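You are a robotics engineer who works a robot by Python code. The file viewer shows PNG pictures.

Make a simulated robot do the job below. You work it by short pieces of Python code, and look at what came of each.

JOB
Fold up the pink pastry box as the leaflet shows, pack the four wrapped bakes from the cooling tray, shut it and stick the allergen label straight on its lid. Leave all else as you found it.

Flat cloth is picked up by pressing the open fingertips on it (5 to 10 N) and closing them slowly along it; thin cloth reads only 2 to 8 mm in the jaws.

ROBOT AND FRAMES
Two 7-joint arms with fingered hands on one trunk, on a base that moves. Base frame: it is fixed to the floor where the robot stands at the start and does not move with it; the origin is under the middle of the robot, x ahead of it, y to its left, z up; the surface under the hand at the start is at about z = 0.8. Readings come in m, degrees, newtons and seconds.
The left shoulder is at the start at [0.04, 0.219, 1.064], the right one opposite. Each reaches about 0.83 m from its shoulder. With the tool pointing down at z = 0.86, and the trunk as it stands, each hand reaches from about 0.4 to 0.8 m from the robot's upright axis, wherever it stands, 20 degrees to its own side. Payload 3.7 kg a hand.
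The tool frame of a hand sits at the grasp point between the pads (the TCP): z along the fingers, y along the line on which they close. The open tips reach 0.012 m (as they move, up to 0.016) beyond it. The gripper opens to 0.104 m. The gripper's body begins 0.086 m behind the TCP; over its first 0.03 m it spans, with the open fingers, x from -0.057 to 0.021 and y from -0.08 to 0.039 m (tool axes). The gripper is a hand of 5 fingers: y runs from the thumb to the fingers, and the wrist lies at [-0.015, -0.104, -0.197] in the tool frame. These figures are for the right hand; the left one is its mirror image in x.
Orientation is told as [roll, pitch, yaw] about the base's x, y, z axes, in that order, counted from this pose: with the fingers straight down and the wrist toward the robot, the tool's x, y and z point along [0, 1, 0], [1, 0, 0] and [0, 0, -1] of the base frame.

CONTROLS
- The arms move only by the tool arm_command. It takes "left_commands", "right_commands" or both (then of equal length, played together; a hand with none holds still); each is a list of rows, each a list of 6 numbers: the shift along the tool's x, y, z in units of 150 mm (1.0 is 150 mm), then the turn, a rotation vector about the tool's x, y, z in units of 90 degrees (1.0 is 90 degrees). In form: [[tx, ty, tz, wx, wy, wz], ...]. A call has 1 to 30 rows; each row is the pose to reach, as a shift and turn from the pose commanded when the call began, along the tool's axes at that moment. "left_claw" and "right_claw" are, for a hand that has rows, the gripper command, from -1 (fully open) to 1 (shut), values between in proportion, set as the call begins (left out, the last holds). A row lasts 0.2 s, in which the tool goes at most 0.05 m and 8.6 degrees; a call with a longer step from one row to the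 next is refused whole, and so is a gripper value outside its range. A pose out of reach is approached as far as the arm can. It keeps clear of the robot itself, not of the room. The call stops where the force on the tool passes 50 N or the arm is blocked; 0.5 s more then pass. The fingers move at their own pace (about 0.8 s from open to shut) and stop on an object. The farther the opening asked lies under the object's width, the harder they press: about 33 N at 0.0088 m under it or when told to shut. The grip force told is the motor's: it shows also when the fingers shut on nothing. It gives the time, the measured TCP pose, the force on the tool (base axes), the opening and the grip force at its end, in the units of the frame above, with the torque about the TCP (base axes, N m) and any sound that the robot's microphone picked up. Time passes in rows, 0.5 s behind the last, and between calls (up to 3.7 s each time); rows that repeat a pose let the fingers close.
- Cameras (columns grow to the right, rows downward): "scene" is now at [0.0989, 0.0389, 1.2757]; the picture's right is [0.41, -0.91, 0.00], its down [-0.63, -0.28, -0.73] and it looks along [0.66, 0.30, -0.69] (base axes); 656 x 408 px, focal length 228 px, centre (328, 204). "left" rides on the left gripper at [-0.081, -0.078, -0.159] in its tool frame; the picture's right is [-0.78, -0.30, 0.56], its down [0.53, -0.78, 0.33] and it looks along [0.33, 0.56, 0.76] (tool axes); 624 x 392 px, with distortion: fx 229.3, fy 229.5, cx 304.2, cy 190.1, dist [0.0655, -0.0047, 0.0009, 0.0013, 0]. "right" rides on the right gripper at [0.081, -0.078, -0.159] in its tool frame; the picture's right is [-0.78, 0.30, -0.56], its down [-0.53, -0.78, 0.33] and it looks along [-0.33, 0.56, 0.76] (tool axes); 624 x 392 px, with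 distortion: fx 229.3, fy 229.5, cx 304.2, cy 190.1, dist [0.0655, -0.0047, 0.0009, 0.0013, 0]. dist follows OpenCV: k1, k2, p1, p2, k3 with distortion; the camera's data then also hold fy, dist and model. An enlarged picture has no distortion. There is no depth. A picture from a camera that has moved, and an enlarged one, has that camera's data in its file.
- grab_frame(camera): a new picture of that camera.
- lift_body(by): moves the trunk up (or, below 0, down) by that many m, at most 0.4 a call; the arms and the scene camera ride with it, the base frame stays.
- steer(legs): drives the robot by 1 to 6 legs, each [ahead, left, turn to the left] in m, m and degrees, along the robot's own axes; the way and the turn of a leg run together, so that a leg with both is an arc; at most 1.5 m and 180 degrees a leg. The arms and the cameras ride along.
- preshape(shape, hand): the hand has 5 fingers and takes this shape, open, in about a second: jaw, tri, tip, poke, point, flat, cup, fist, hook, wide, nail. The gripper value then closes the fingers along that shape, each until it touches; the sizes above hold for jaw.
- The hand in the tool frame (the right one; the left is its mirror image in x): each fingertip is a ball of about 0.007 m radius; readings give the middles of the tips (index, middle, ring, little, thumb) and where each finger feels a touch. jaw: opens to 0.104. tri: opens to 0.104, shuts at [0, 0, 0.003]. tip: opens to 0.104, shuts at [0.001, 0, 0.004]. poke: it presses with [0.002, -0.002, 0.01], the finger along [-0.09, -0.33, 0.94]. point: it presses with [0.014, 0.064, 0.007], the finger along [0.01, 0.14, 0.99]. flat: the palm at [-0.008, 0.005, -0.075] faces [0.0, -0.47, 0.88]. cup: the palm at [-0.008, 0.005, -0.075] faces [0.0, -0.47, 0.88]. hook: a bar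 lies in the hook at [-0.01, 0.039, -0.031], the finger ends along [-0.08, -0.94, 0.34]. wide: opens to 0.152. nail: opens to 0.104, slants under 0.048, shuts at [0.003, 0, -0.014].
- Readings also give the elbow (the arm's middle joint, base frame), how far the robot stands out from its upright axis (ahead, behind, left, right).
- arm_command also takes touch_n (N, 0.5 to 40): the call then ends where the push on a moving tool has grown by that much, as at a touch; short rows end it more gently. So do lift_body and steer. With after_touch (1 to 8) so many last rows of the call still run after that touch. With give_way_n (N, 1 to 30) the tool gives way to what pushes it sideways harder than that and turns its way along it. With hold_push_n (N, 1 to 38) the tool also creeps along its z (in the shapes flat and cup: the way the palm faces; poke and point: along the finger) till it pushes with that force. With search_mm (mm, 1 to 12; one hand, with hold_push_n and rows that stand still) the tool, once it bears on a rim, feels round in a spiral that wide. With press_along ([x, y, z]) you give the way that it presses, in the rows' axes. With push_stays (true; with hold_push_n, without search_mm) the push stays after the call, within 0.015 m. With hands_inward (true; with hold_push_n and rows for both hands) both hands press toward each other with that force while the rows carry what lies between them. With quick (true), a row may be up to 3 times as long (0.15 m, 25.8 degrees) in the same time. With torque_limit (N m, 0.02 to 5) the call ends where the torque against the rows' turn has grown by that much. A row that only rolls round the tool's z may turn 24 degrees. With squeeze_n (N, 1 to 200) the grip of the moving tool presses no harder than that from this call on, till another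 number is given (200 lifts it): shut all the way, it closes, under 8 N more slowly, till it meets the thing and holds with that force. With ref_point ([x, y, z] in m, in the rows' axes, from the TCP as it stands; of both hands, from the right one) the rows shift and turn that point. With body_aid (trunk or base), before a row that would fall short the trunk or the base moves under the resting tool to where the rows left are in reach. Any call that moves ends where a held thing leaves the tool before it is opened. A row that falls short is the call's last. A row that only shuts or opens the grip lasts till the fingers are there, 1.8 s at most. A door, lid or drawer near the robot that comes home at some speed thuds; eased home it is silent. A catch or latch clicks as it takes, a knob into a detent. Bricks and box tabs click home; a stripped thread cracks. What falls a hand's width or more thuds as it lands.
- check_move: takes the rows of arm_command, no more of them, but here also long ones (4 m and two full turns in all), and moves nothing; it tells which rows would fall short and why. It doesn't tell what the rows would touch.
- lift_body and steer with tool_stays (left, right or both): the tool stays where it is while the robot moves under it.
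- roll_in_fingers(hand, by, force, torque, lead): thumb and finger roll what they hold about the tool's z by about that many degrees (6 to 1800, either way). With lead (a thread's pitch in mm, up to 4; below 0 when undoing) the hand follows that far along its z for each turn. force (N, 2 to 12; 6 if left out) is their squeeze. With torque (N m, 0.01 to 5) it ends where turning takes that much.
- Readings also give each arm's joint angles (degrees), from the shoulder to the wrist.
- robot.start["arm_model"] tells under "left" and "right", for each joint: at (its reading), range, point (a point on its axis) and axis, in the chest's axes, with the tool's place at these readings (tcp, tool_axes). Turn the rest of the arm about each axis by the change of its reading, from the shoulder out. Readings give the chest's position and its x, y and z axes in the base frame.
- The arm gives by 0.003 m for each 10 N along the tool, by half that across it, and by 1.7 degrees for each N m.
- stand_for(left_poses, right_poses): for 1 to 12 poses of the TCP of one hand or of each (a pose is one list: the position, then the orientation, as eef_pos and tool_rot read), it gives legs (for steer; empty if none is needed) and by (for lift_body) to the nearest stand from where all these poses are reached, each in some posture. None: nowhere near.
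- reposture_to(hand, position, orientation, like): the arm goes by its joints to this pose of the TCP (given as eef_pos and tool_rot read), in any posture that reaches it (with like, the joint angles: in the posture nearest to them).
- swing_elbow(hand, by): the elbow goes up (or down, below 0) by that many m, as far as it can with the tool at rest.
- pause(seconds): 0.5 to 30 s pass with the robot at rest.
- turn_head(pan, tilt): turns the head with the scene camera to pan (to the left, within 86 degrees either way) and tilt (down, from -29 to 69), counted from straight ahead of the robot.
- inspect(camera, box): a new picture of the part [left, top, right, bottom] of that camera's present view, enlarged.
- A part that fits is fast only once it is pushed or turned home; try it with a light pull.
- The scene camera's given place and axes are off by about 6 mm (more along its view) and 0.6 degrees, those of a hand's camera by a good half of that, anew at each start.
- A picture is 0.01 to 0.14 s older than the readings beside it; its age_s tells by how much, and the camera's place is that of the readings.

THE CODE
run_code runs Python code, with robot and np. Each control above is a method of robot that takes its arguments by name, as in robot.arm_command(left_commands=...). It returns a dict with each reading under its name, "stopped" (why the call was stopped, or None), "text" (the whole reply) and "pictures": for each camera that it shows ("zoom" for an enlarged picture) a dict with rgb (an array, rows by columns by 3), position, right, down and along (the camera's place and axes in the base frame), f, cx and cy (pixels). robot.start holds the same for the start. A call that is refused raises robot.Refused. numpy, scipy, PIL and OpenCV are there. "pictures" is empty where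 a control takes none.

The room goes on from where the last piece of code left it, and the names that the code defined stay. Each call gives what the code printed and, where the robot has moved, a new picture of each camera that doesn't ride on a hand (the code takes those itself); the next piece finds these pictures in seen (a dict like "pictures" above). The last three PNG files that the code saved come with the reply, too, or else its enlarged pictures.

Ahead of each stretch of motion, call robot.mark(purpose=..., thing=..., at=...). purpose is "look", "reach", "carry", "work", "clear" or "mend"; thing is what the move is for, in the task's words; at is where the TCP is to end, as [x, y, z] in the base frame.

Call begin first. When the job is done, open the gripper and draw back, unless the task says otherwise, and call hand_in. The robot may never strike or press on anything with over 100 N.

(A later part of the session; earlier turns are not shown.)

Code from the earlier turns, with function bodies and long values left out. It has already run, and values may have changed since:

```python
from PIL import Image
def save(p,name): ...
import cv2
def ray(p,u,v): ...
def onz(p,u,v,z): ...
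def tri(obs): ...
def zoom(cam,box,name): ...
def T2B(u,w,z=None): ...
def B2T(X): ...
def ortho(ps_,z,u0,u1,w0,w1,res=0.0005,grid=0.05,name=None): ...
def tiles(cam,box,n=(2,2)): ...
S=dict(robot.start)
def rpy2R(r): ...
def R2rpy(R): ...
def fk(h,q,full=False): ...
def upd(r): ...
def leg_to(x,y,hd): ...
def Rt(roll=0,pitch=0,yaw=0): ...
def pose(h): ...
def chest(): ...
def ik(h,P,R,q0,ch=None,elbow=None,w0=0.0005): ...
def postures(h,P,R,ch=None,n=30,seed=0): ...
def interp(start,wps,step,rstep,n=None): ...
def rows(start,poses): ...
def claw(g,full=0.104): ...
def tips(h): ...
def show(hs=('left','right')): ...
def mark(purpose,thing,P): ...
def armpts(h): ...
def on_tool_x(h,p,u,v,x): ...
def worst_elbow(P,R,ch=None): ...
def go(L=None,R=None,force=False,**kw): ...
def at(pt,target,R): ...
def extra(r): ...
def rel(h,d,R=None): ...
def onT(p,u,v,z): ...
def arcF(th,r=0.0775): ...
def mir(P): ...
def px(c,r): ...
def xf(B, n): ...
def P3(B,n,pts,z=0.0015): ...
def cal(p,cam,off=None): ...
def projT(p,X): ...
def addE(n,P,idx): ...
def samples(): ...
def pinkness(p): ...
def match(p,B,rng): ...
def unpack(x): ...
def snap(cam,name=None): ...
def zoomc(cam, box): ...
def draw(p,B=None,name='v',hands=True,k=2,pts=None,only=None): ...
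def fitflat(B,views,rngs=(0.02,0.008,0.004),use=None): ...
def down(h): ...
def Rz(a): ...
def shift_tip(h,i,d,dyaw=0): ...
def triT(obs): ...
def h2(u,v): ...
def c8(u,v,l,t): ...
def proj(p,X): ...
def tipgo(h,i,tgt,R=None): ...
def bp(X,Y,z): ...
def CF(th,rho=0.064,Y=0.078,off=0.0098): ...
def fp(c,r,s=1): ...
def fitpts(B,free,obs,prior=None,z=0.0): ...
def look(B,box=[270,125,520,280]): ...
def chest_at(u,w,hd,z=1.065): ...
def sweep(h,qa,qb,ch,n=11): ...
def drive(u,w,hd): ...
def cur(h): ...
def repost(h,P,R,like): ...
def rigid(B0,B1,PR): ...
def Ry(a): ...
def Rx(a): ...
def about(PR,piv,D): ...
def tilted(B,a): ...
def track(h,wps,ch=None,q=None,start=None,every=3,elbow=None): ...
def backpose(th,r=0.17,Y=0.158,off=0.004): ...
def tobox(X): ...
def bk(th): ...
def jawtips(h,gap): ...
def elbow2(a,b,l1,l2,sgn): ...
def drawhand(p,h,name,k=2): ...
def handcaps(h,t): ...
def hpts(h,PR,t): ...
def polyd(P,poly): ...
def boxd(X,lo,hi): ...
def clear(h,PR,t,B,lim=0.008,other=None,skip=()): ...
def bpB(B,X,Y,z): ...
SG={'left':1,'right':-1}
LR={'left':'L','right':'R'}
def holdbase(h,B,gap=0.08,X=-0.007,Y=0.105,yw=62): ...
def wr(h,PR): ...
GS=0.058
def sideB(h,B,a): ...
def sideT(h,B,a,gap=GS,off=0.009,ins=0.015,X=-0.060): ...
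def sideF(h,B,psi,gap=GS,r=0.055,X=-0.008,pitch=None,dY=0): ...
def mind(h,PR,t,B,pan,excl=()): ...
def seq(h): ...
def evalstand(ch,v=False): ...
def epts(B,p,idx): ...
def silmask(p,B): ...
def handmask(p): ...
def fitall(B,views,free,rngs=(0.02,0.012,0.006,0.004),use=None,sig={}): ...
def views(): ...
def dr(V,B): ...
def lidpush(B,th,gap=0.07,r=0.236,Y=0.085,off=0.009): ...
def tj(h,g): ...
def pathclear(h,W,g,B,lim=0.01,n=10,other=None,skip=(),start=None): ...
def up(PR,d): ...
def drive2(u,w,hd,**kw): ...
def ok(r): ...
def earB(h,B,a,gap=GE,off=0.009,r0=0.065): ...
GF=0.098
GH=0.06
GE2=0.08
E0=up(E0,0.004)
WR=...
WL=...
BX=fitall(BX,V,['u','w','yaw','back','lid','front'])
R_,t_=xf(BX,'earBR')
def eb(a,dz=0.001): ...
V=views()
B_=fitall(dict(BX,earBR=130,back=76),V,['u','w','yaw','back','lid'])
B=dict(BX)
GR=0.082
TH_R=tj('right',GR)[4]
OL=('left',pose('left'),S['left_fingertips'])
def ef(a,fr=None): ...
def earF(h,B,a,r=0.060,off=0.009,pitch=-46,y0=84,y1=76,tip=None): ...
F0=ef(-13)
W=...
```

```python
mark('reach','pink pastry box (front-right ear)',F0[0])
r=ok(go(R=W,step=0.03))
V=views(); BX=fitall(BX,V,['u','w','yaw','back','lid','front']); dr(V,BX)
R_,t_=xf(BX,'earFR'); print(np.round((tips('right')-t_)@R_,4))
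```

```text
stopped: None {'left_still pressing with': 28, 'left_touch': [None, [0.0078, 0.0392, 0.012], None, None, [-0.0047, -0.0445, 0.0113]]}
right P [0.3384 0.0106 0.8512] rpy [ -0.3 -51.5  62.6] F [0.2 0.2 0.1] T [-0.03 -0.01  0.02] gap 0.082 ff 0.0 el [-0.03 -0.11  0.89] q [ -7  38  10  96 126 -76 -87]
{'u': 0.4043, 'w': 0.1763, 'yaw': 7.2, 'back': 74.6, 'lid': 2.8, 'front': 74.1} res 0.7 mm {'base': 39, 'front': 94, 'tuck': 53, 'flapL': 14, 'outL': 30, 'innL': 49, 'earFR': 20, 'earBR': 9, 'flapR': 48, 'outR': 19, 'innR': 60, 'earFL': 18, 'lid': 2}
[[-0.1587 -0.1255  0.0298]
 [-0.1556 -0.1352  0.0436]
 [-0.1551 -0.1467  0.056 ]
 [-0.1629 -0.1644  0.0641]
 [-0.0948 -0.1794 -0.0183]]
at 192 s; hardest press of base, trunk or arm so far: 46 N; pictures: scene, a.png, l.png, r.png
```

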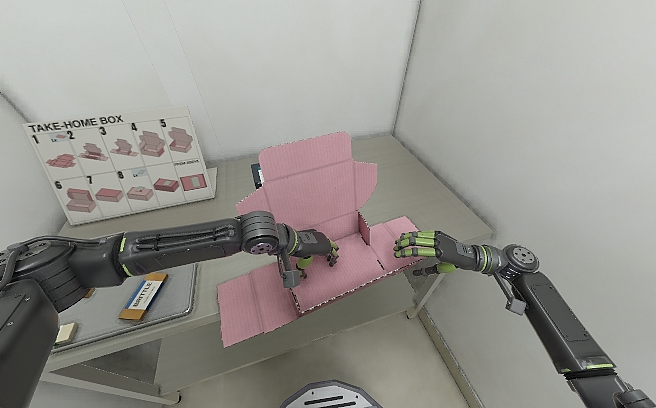

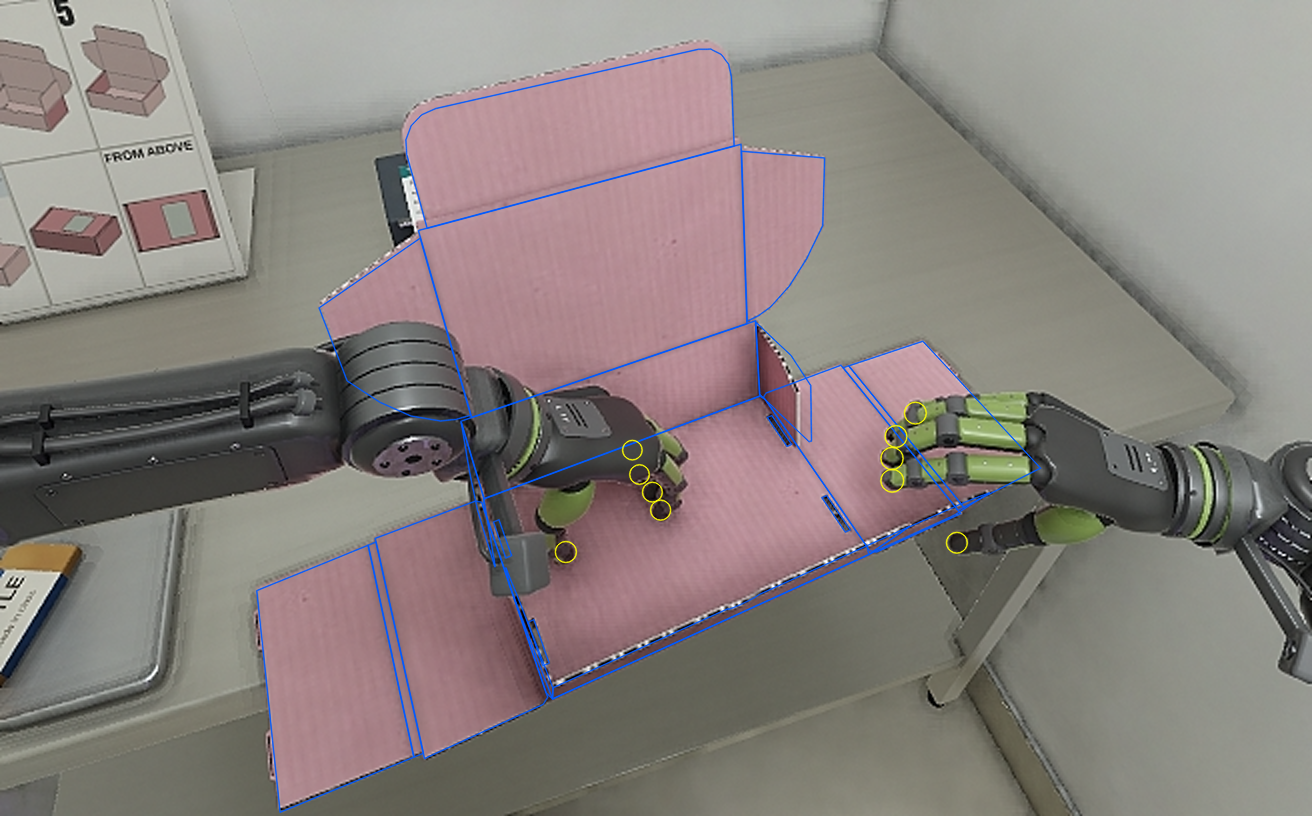

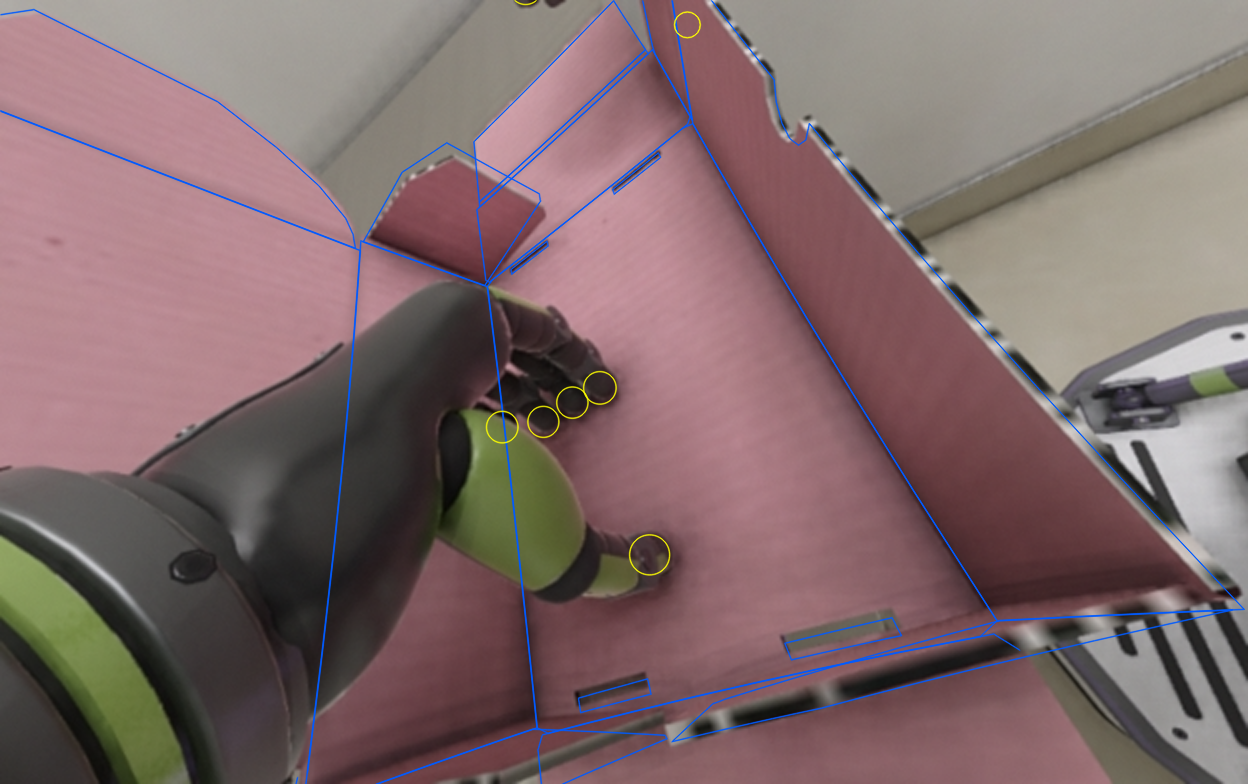

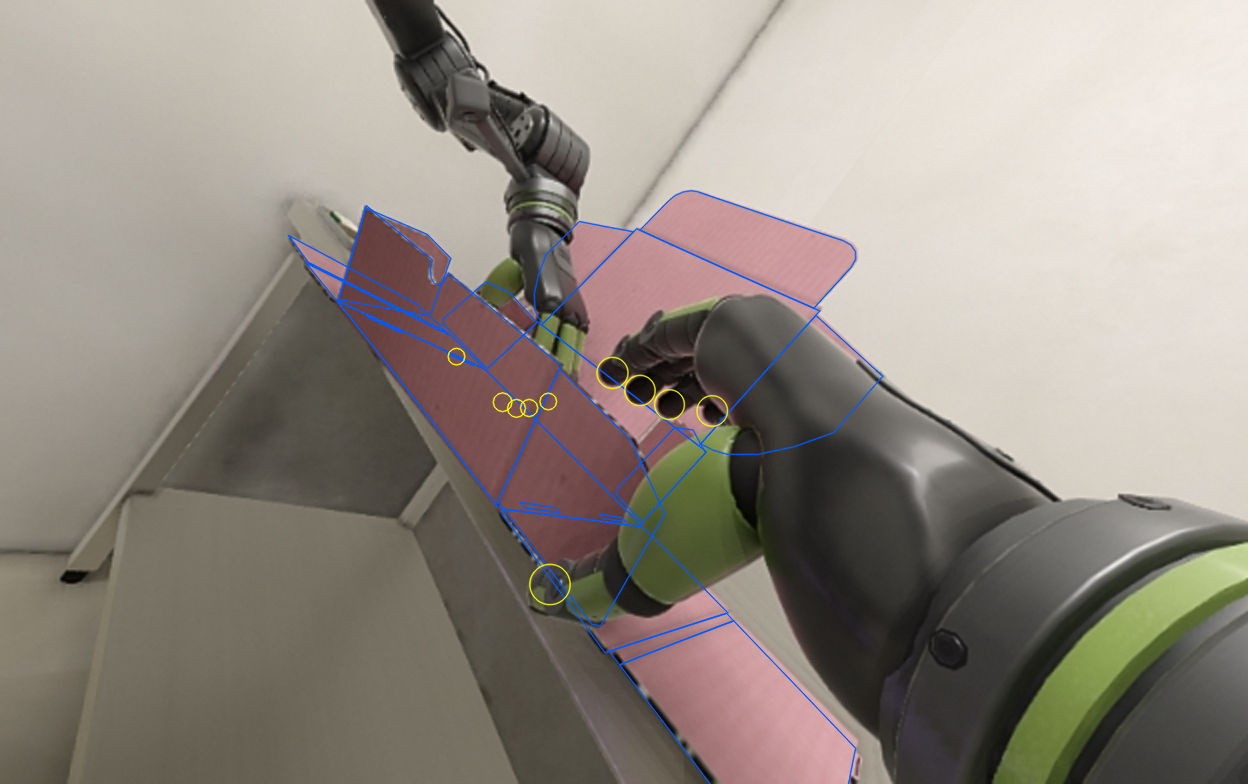

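```python
BX.update(earBR=96); B=dict(BX); TH_R=np.array(S['right_fingertips'][4])
W=[up(ef(a),0.002) for a in (-4,10,25,40,55,70,85,100,115,131)]
r=go(R=W,step=0.012,check=True)
mark('work','pink pastry box (front-right ear)',W[-1][0])
r=ok(go(R=W,step=0.012))
V=views(); B_=fitall(dict(BX,earFR=128),V,['u','w','yaw','front']); dr(V,B_)
```

```text
13 every row is in reach
right fingertips at the last pose, as now bent (base frame): [[0.329, 0.253, 0.918], [0.346, 0.253, 0.918], [0.362, 0.25, 0.921], [0.378, 0.239, 0.93], [0.336, 0.192, 0.842]]
stopped: None {'left_still pressing with': 28, 'left_touch': [[-0.0102, 0.041, 0.0123], [0.009, 0.0331, 0.0117], None, None, [-0.0044, -0.0417, 0.0111]], 'right_touch': [None, None, None, None, [0.0049, -0.046, 0.0064]]}
right P [0.3867 0.1109 0.8822] rpy [ -0.4 -52.1  73.5] F [ 1.2 -1.  -0.5] T [-0.03 -0.02  0.01] gap 0.0811 ff 0.0 el [ 0.05 -0.09  0.88] q [  9  33  -7  97 120 -73 -78]
{'u': 0.4047, 'w': 0.1768, 'yaw': 7.3, 'front': 76.8} res 0.9 mm {'base': 59, 'front': 89, 'back': 9, 'tuck': 35, 'flapL': 14, 'outL': 30, 'innL': 52, 'earFR': 3, 'earBR': 17, 'flapR': 40, 'outR': 10, 'innR': 23, 'earFL': 13, 'earBL': 2}
at 195 s; hardest press of base, trunk or arm so far: 46 N; pictures: scene, a.png, l.png, r.png
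```

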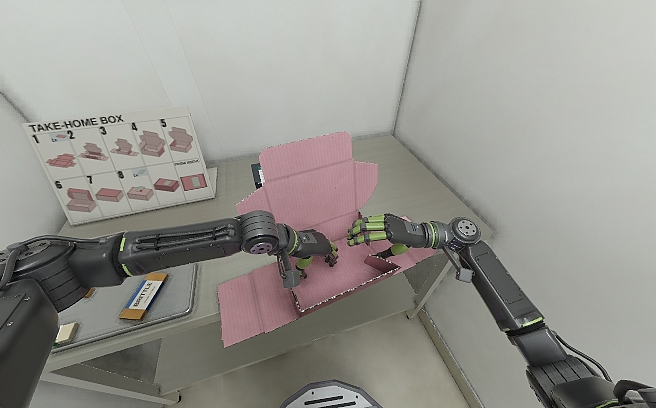

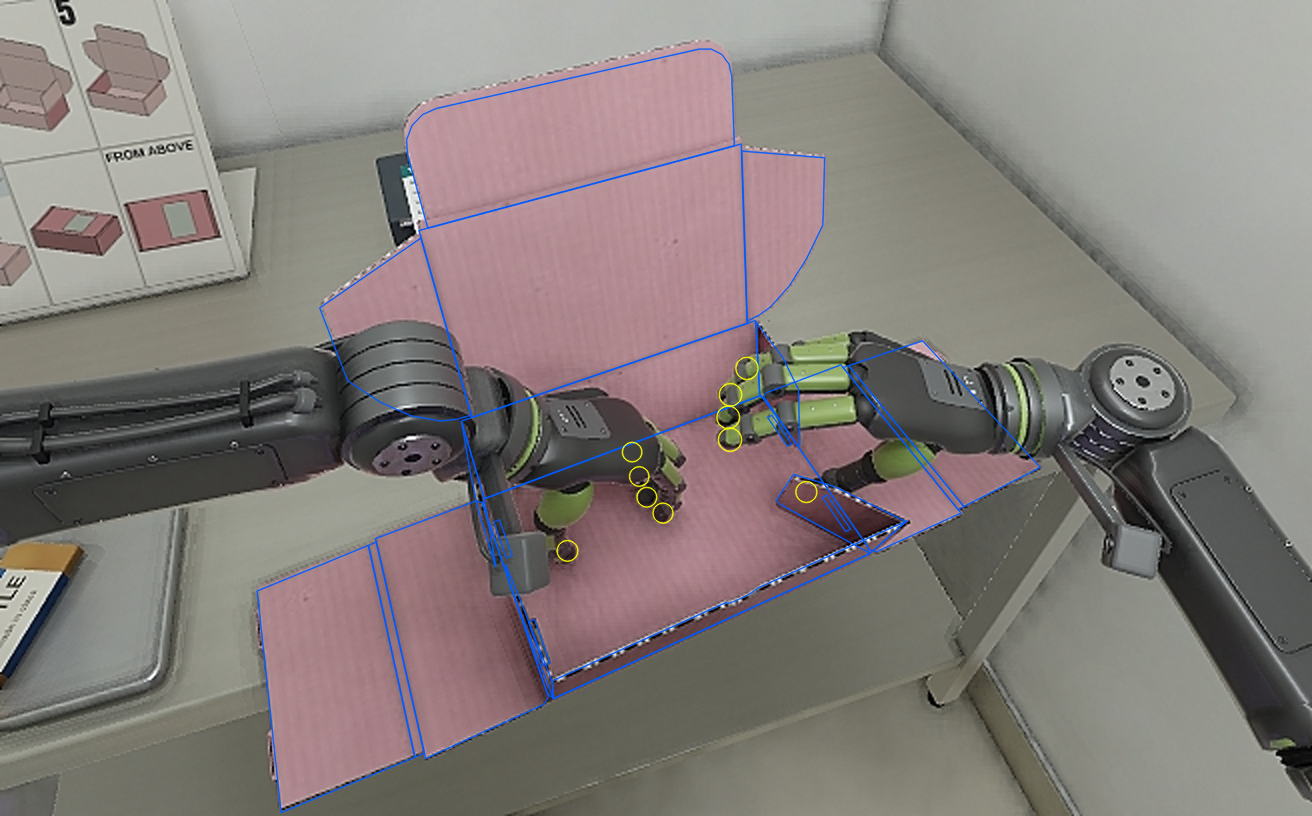

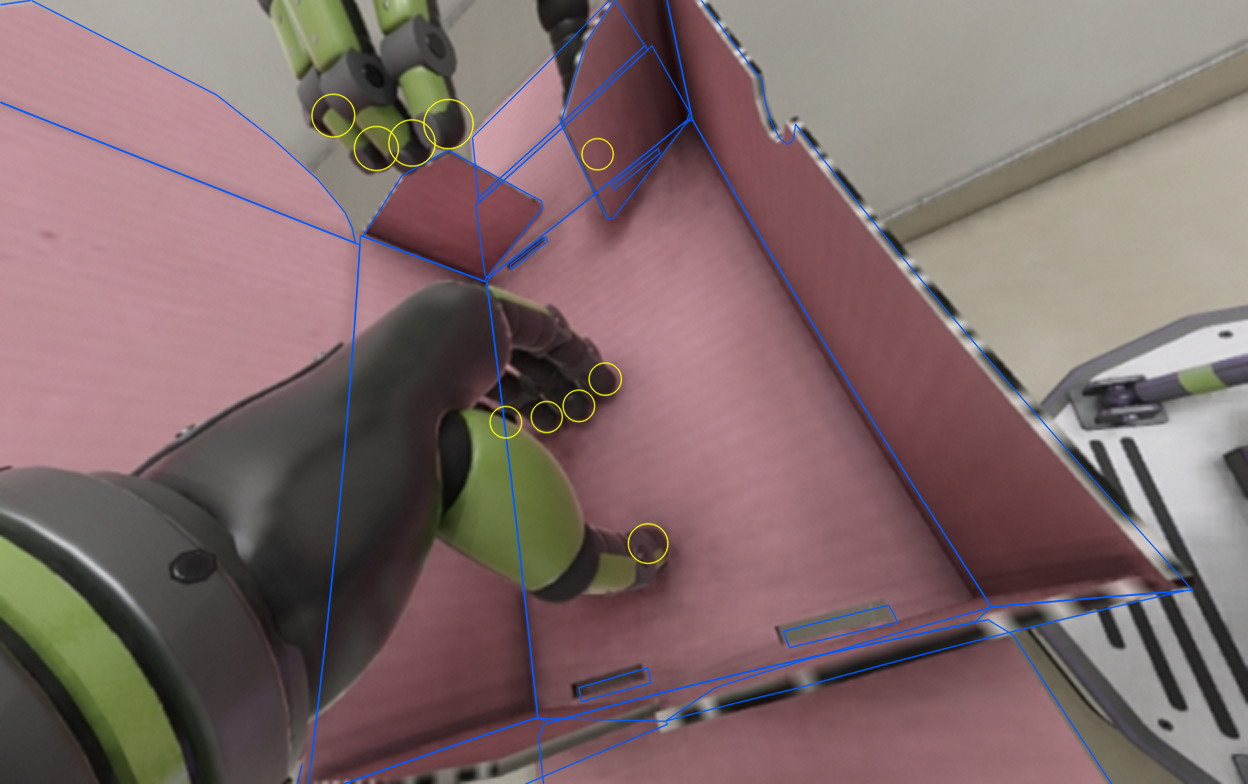

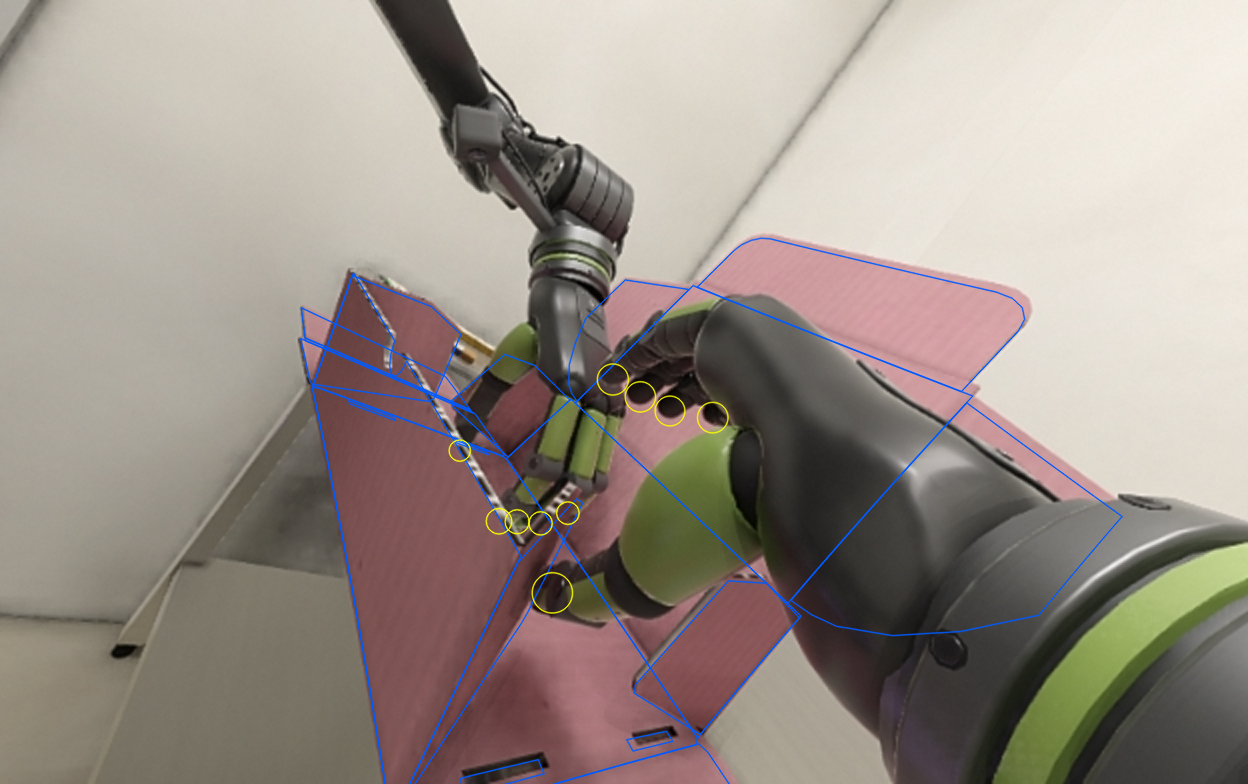

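```python
W=[up(ef(112,77),0.002),up(ef(92,77),0.003),up(ef(68,77),[0,-0.008,0.004])]
mark('clear','pink pastry box (front-right ear)',W[-1][0])
r=ok(go(R=W,step=0.028))
V=views(); BX=fitall(dict(BX,earFR=88),V,['u','w','yaw','front','back','lid']); dr(V,BX); B=dict(BX)
def sideT(h,B,a,tip,off=0.009,Y0=0.226,X0=-0.063,yw0=28):
    s=SG[h]; b=sideB(h,B,max(a,0)); X=np.interp(a,[0,10,25,50,90],[X0,X0+0.003,-0.052,-0.04,-0.03]); Y=np.interp(a,[0,10,25,90],[Y0,max(Y0,0.24),0.268,0.266])
    c=P3(b,'inn'+LR[h],(X,s*Y),-off)[0]
    yw=np.interp(a,[0,25,50,90],[yw0,max(yw0,40),60,78]); pt=np.interp(a,[0,60],[-52,-44])
    return at(tip,c,Rz(B['yaw'])@Rt(0,pt,-s*yw))
OL=('left',pose('left'),S['left_fingertips']); TS=tj('right',GS)[4]
for a in (0,5,10,25,50,70,90,120,150,170):
    PR=sideT('right',B,a,TS); print(a,np.round(PR[0],3),wr('right',PR),np.round(worst_elbow(*PR),3),clear('right',PR,tj('right',GS),sideB('right',B,a),0.012,other=OL))
A0=sideT('right',B,0,TS); Apre=at(TS,bpB(B,-0.096,-0.230,0.787),A0[1])
W=[at(TS,bpB(B,-0.06,-0.20,0.828),Rz(B['yaw'])@Rt(0,-52,48)),at(TS,bpB(B,-0.104,-0.23,0.818),Rz(B['yaw'])@Rt(0,-52,32)),Apre]
pathclear('right',W,GS,B,0.01,n=12,other=OL); r=go(R=W,step=0.03,check=True)
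```

```text
stopped: None {'left_still pressing with': 28, 'left_touch': [[-0.0099, 0.0399, 0.0118], [0.0091, 0.0371, 0.0121], None, None, [-0.0043, -0.042, 0.0116]]}
right P [0.3972 0.039  0.8768] rpy [  0.2 -52.3  67.7] F [-0.4 -1.1 -0.3] T [-0.01 -0.03  0.  ] gap 0.0828 ff 0.0 el [ 0.04 -0.11  0.89] q [  9  37  -2  89 124 -77 -82]
{'u': 0.4045, 'w': 0.1767, 'yaw': 7.3, 'front': 76.4, 'back': 74.4, 'lid': 4.1} res 0.8 mm {'base': 57, 'front': 89, 'back': 1, 'tuck': 51, 'flapL': 13, 'outL': 30, 'innL': 50, 'earFR': 5, 'earBR': 17, 'flapR': 38, 'outR': 23, 'innR': 24, 'earFL': 16, 'lid': 2}
0 [ 0.388 -0.043  0.823] [ 0.217 -0.182  0.862] [-0.234 -0.182] thumb2/innR:-1 thumb1/innR:2 thumb2/table:2 thumb2/rimR:10
5 [ 0.39  -0.05   0.833] [ 0.226 -0.195  0.874] [-0.235 -0.195] thumb2/innR:0 thumb2/table:0 thumb1/innR:1
10 [ 0.392 -0.055  0.843] [ 0.234 -0.207  0.887] [-0.236 -0.207] thumb2/innR:0 thumb1/innR:0 thumb2/table:6
25 [ 0.401 -0.069  0.884] [ 0.265 -0.239  0.936] [-0.237 -0.239] thumb1/innR:-3 thumb2/innR:0 thenar/innR:8
50 [ 0.402 -0.027  0.934] [ 0.334 -0.229  0.998] [-0.234 -0.229] thumb2/innR:0 thumb1/innR:11
70 [0.399 0.017 0.961] [ 0.363 -0.192  1.03 ] [-0.23  -0.192] thumb2/innR:0
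90 [0.394 0.066 0.972] [ 0.391 -0.146  1.041] [-0.22  -0.146] thumb2/innR:0
120 [0.39  0.097 0.968] [ 0.387 -0.115  1.038] [-0.218 -0.115] thumb2/innR:0
150 [0.386 0.123 0.95 ] [ 0.384 -0.089  1.02 ] [-0.213 -0.089] thumb2/innR:0
170 [0.385 0.133 0.932] [ 0.383 -0.079  1.002] [-0.21  -0.079] thumb2/innR:0 thumb1/innR:7
6 every row is in reach
right fingertips at the last pose, as now bent (base frame): [[0.372, 0.086, 0.852], [0.386, 0.076, 0.852], [0.397, 0.064, 0.855], [0.402, 0.045, 0.864], [0.34, 0.034, 0.776]]
at 196 s; hardest press of base, trunk or arm so far: 46 N; pictures: scene, a.png, l.png, r.png
```

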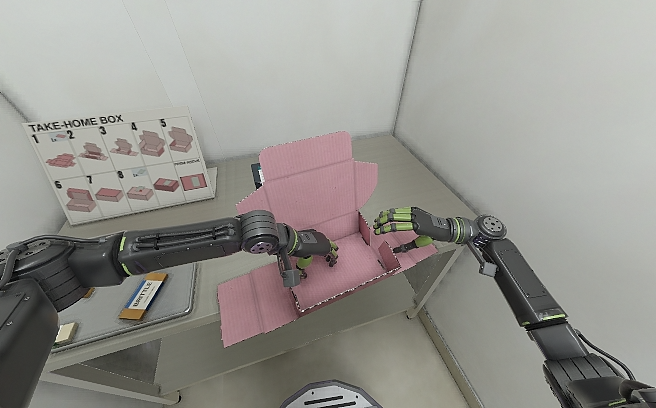

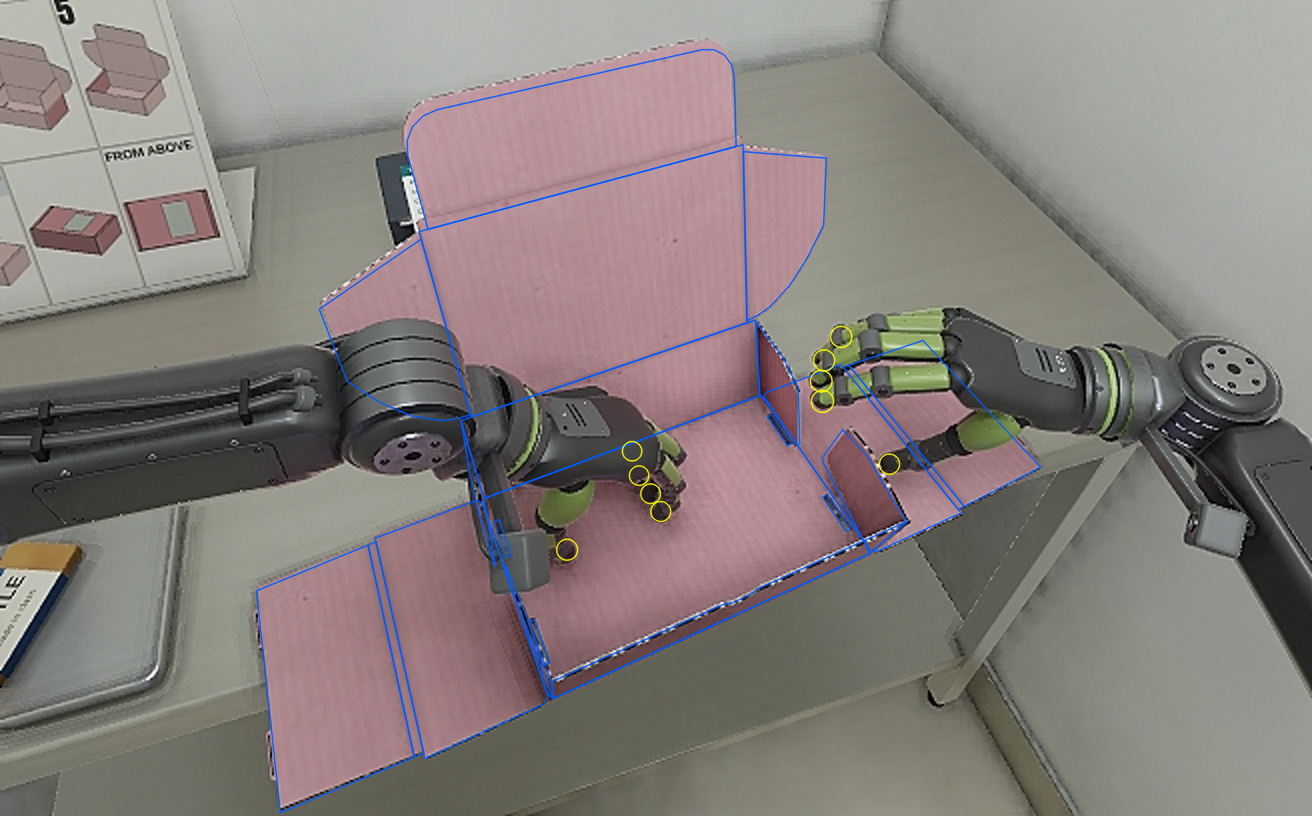

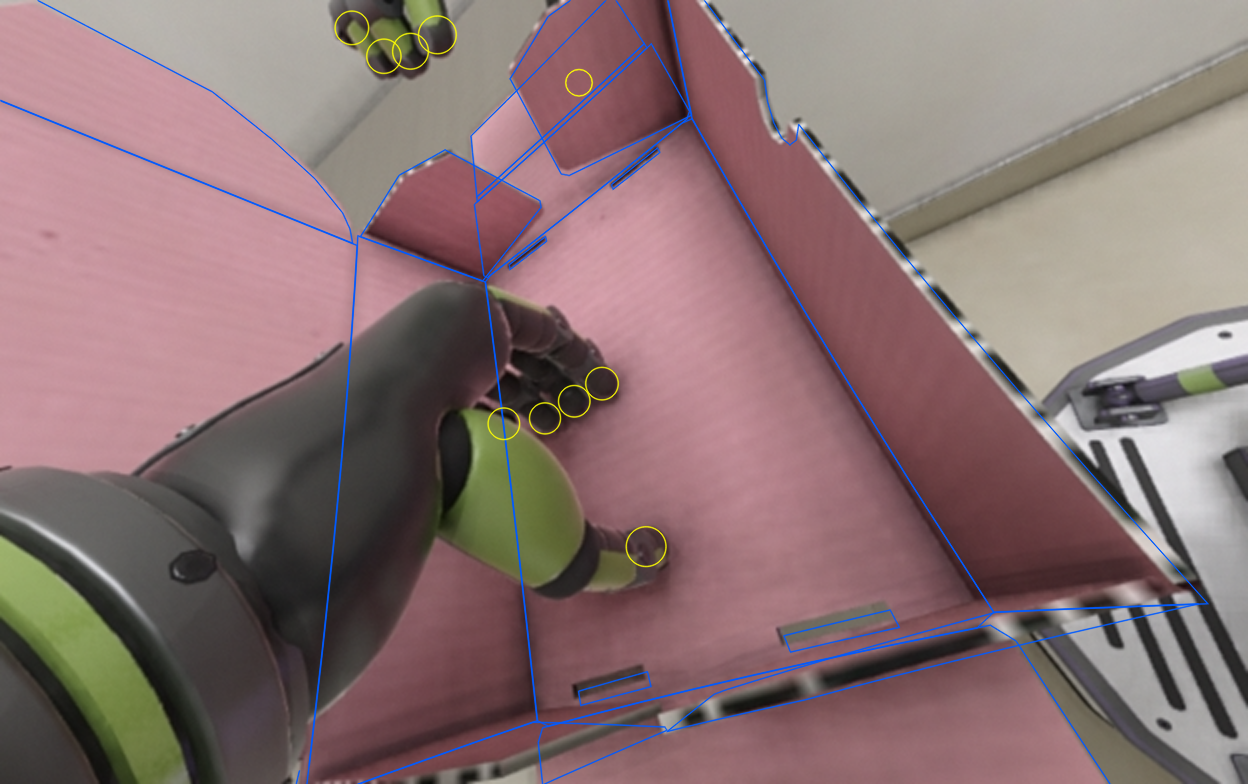

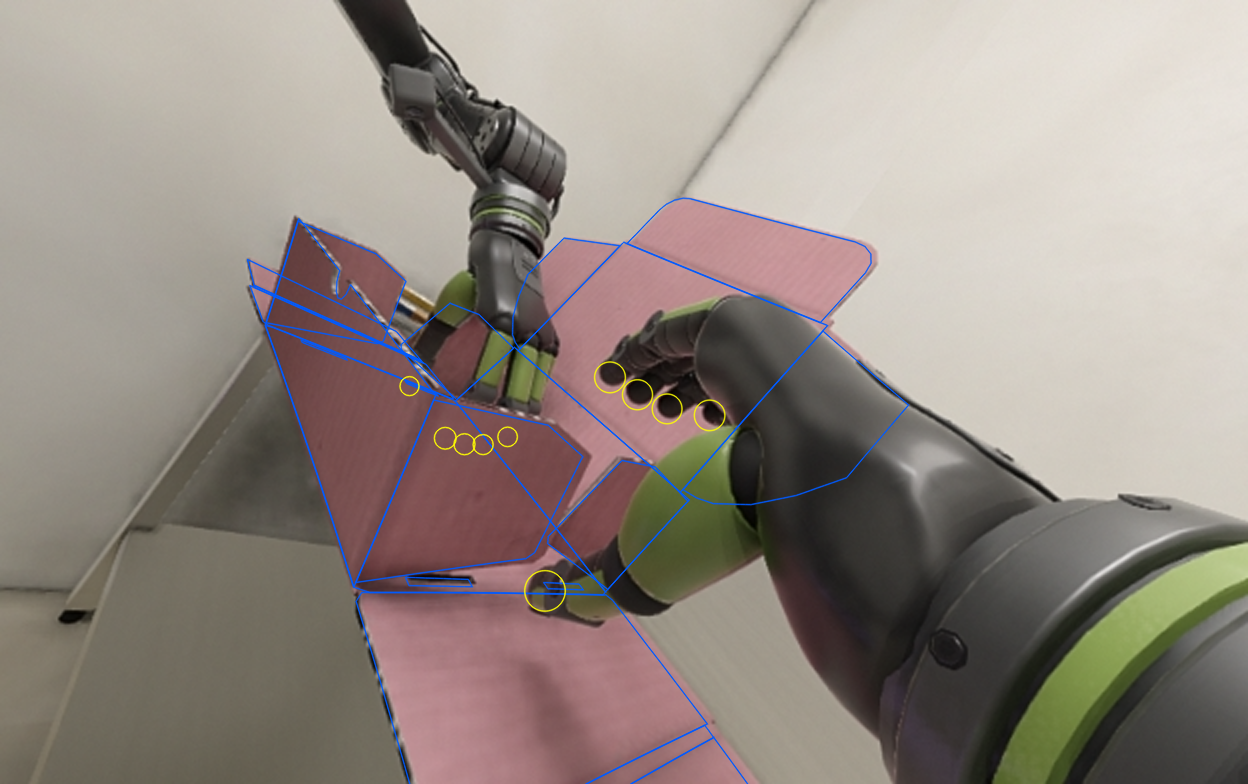

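```python
mark('reach','pink pastry box (right side wall)',Apre[0])
r=ok(go(R=W,rg=GS,step=0.03))
V=views(); BX=fitall(BX,V,['u','w','yaw','front']); 
edge=[np.array([u_,w_,z_]) for u_,z_ in ((0.380,0.79),) for w_ in (-0.1,-0.05,0,0.05,0.1)]
p=zoomc('right',[190,180,390,340]); draw(p,BX,'r')
im=np.array(Image.open('r.png'))
for (u_,z_,c) in ((0.380,0.795,(255,0,0)),(0.385,0.8,(0,255,0)),(0.380,0.77,(255,0,255))):
    uv=(projT(p,np.array([[u_,w_,z_] for w_ in np.linspace(-0.1,0.3,20)]))+0.5)*2; cv2.polylines(im,[np.int32(uv)],False,c,1)
Image.fromarray(im).save('r.png'); draw(V[0],BX,'a'); print(np.round(tips('right')[4],4),S['right_fingertips'][4])
```

```text
stopped: None {'left_still pressing with': 28, 'left_touch': [[-0.0103, 0.0379, 0.0118], [0.0074, 0.0377, 0.012], None, None, [-0.004, -0.0403, 0.0107]]}
right P [ 0.3543 -0.0518  0.8183] rpy [  0.5 -51.9  35. ] F [-0.2  0.9  1.1] T [-0.01  0.03  0.03] gap 0.0562 ff 0.0 el [-0.08 -0.07  0.88] q [-18  30  20  98 123 -58 -90]
{'u': 0.4049, 'w': 0.1775, 'yaw': 7.2, 'front': 77.0} res 1.0 mm {'base': 30, 'front': 80, 'back': 10, 'tuck': 45, 'flapL': 12, 'outL': 21, 'innL': 35, 'earFR': 1, 'earBR': 27, 'flapR': 56, 'outR': 34, 'innR': 42, 'earFL': 2, 'lid': 3}
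[ 0.3375 -0.0635  0.7872] [0.0, -0.0371, 0.0031]
at 198 s; hardest press of base, trunk or arm so far: 46 N; pictures: scene, r.png, a.png
```

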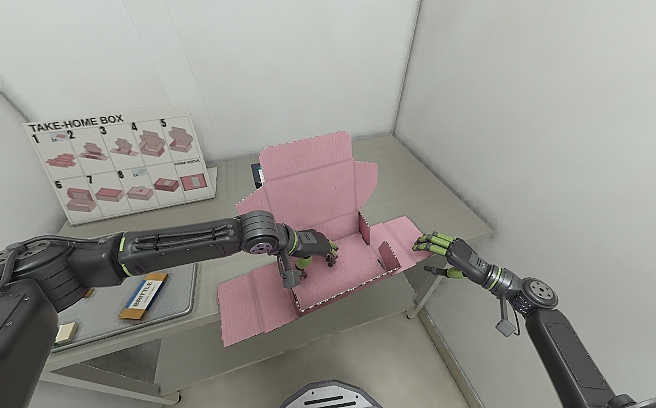

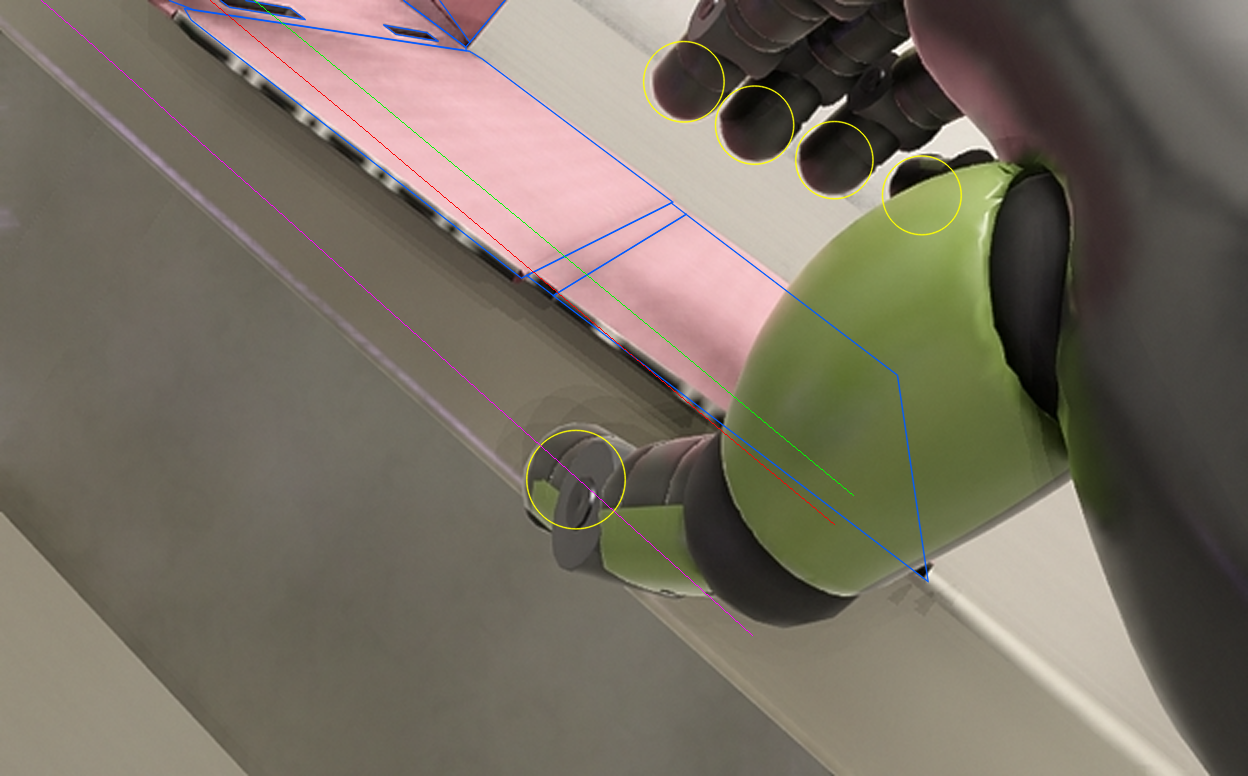

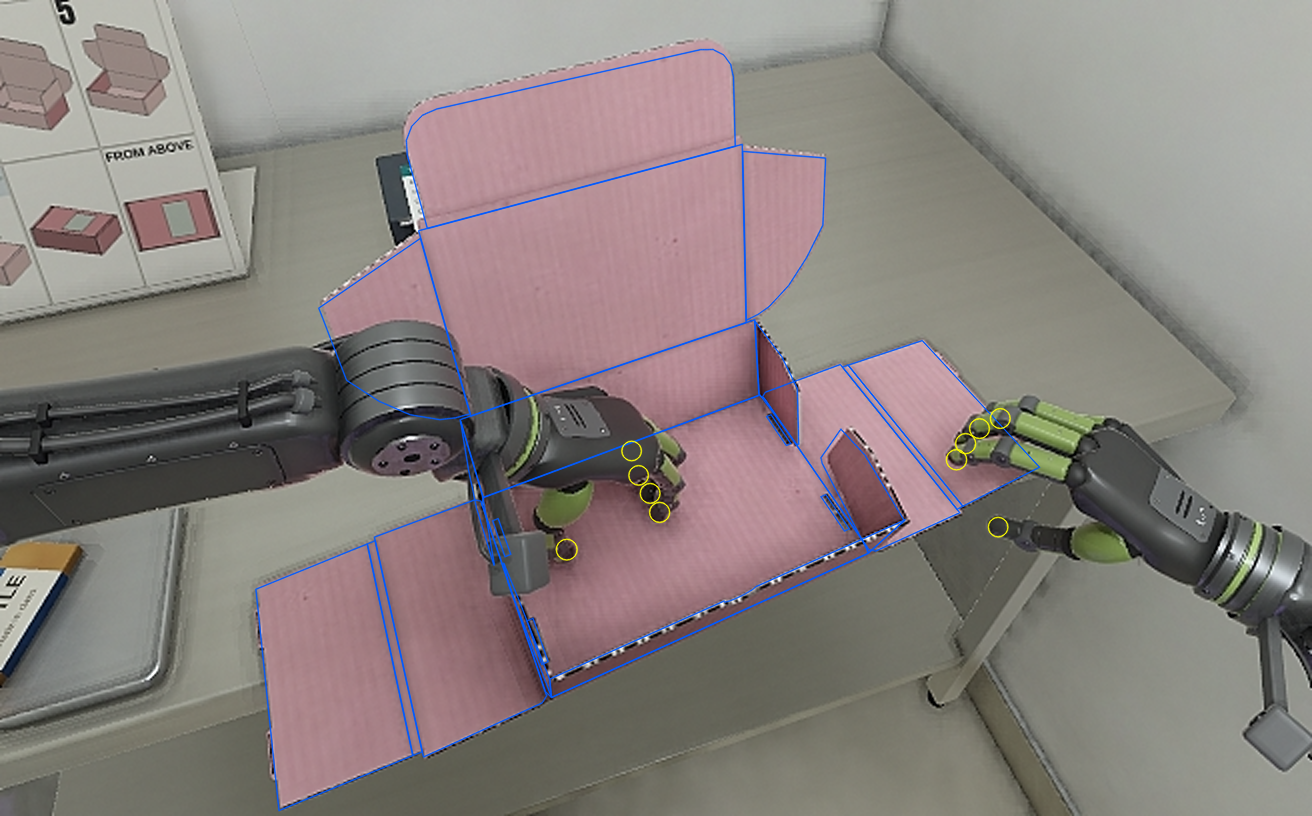

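```python
print([np.round(onT(p,*h2(*q),0.7985),4) for q in ((950,590),(1150,750))])
def sideT(h,B,a,tip,off=0.009,Y0=0.226,X0=-0.064,yw0=28):
    s=SG[h]; b=sideB(h,B,max(a,0)); X=np.interp(a,[0,8,25,50,90],[X0,X0,-0.058,-0.045,-0.03]); Y=np.interp(a,[0,8,25,90],[Y0,Y0,0.264,0.266])
    c=P3(b,'inn'+LR[h],(X,s*Y),-off)[0]
    yw=np.interp(a,[0,8,25,50,90],[yw0,yw0,max(yw0,38),60,78]); pt=np.interp(a,[0,25,70],[-52,-54,-44])
    return at(tip,c,Rz(B['yaw'])@Rt(0,pt,-s*yw))
B=dict(BX); TS=np.array(S['right_fingertips'][4])
W=[up(sideT('right',B,0,TS),-0.004)]+[sideT('right',B,a,TS) for a in (8,16,25,37,50,62,75,88)]
r=go(R=W,step=0.02,rstep=6,check=True)
mark('work','pink pastry box (right side wall)',W[-1][0])
r=ok(go(R=W,step=0.02,rstep=6))
V=views(); B_=fitall(dict(BX,outR=85,rimR=2,innR=2),V,['u','w','yaw','outR','innR','front','back']); dr(V,B_)
```

```text
[array([ 0.3829, -0.1223,  0.7985]), array([ 0.386 , -0.1627,  0.7985])]
14 every row is in reach
right fingertips at the last pose, as now bent (base frame): [[0.349, 0.204, 0.991], [0.366, 0.208, 0.991], [0.382, 0.21, 0.995], [0.397, 0.204, 1.001], [0.366, 0.154, 0.942]]
stopped: None {'left_still pressing with': 28, 'left_touch': [[-0.0106, 0.0402, 0.0119], [0.0087, 0.0355, 0.0133], None, None, [-0.0041, -0.0432, 0.0108]], 'right_touch': [None, None, None, None, [0.0015, -0.0327, 0.0086]]}
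right P [0.3989 0.0609 0.9681] rpy [  0.  -43.3  84.4] F [ 0.5 -1.1 -0.4] T [-0.04  0.02  0.02] gap 0.0583 ff 0.0 el [ 0.12 -0.14  0.95] q [ 31  41 -13  91 124 -87 -66]
{'u': 0.4046, 'w': 0.1763, 'yaw': 7.1, 'outR': 81.3, 'innR': 15.6, 'front': 76.7, 'back': 72.8} res 0.7 mm {'base': 58, 'front': 91, 'back': 1, 'tuck': 14, 'flapL': 17, 'outL': 31, 'innL': 45, 'earFR': 16, 'earBR': 9, 'flapR': 37, 'outR': 14, 'innR': 30, 'earFL': 20}
at 202 s; hardest press of base, trunk or arm so far: 46 N; pictures: scene, a.png, l.png, r.png
```

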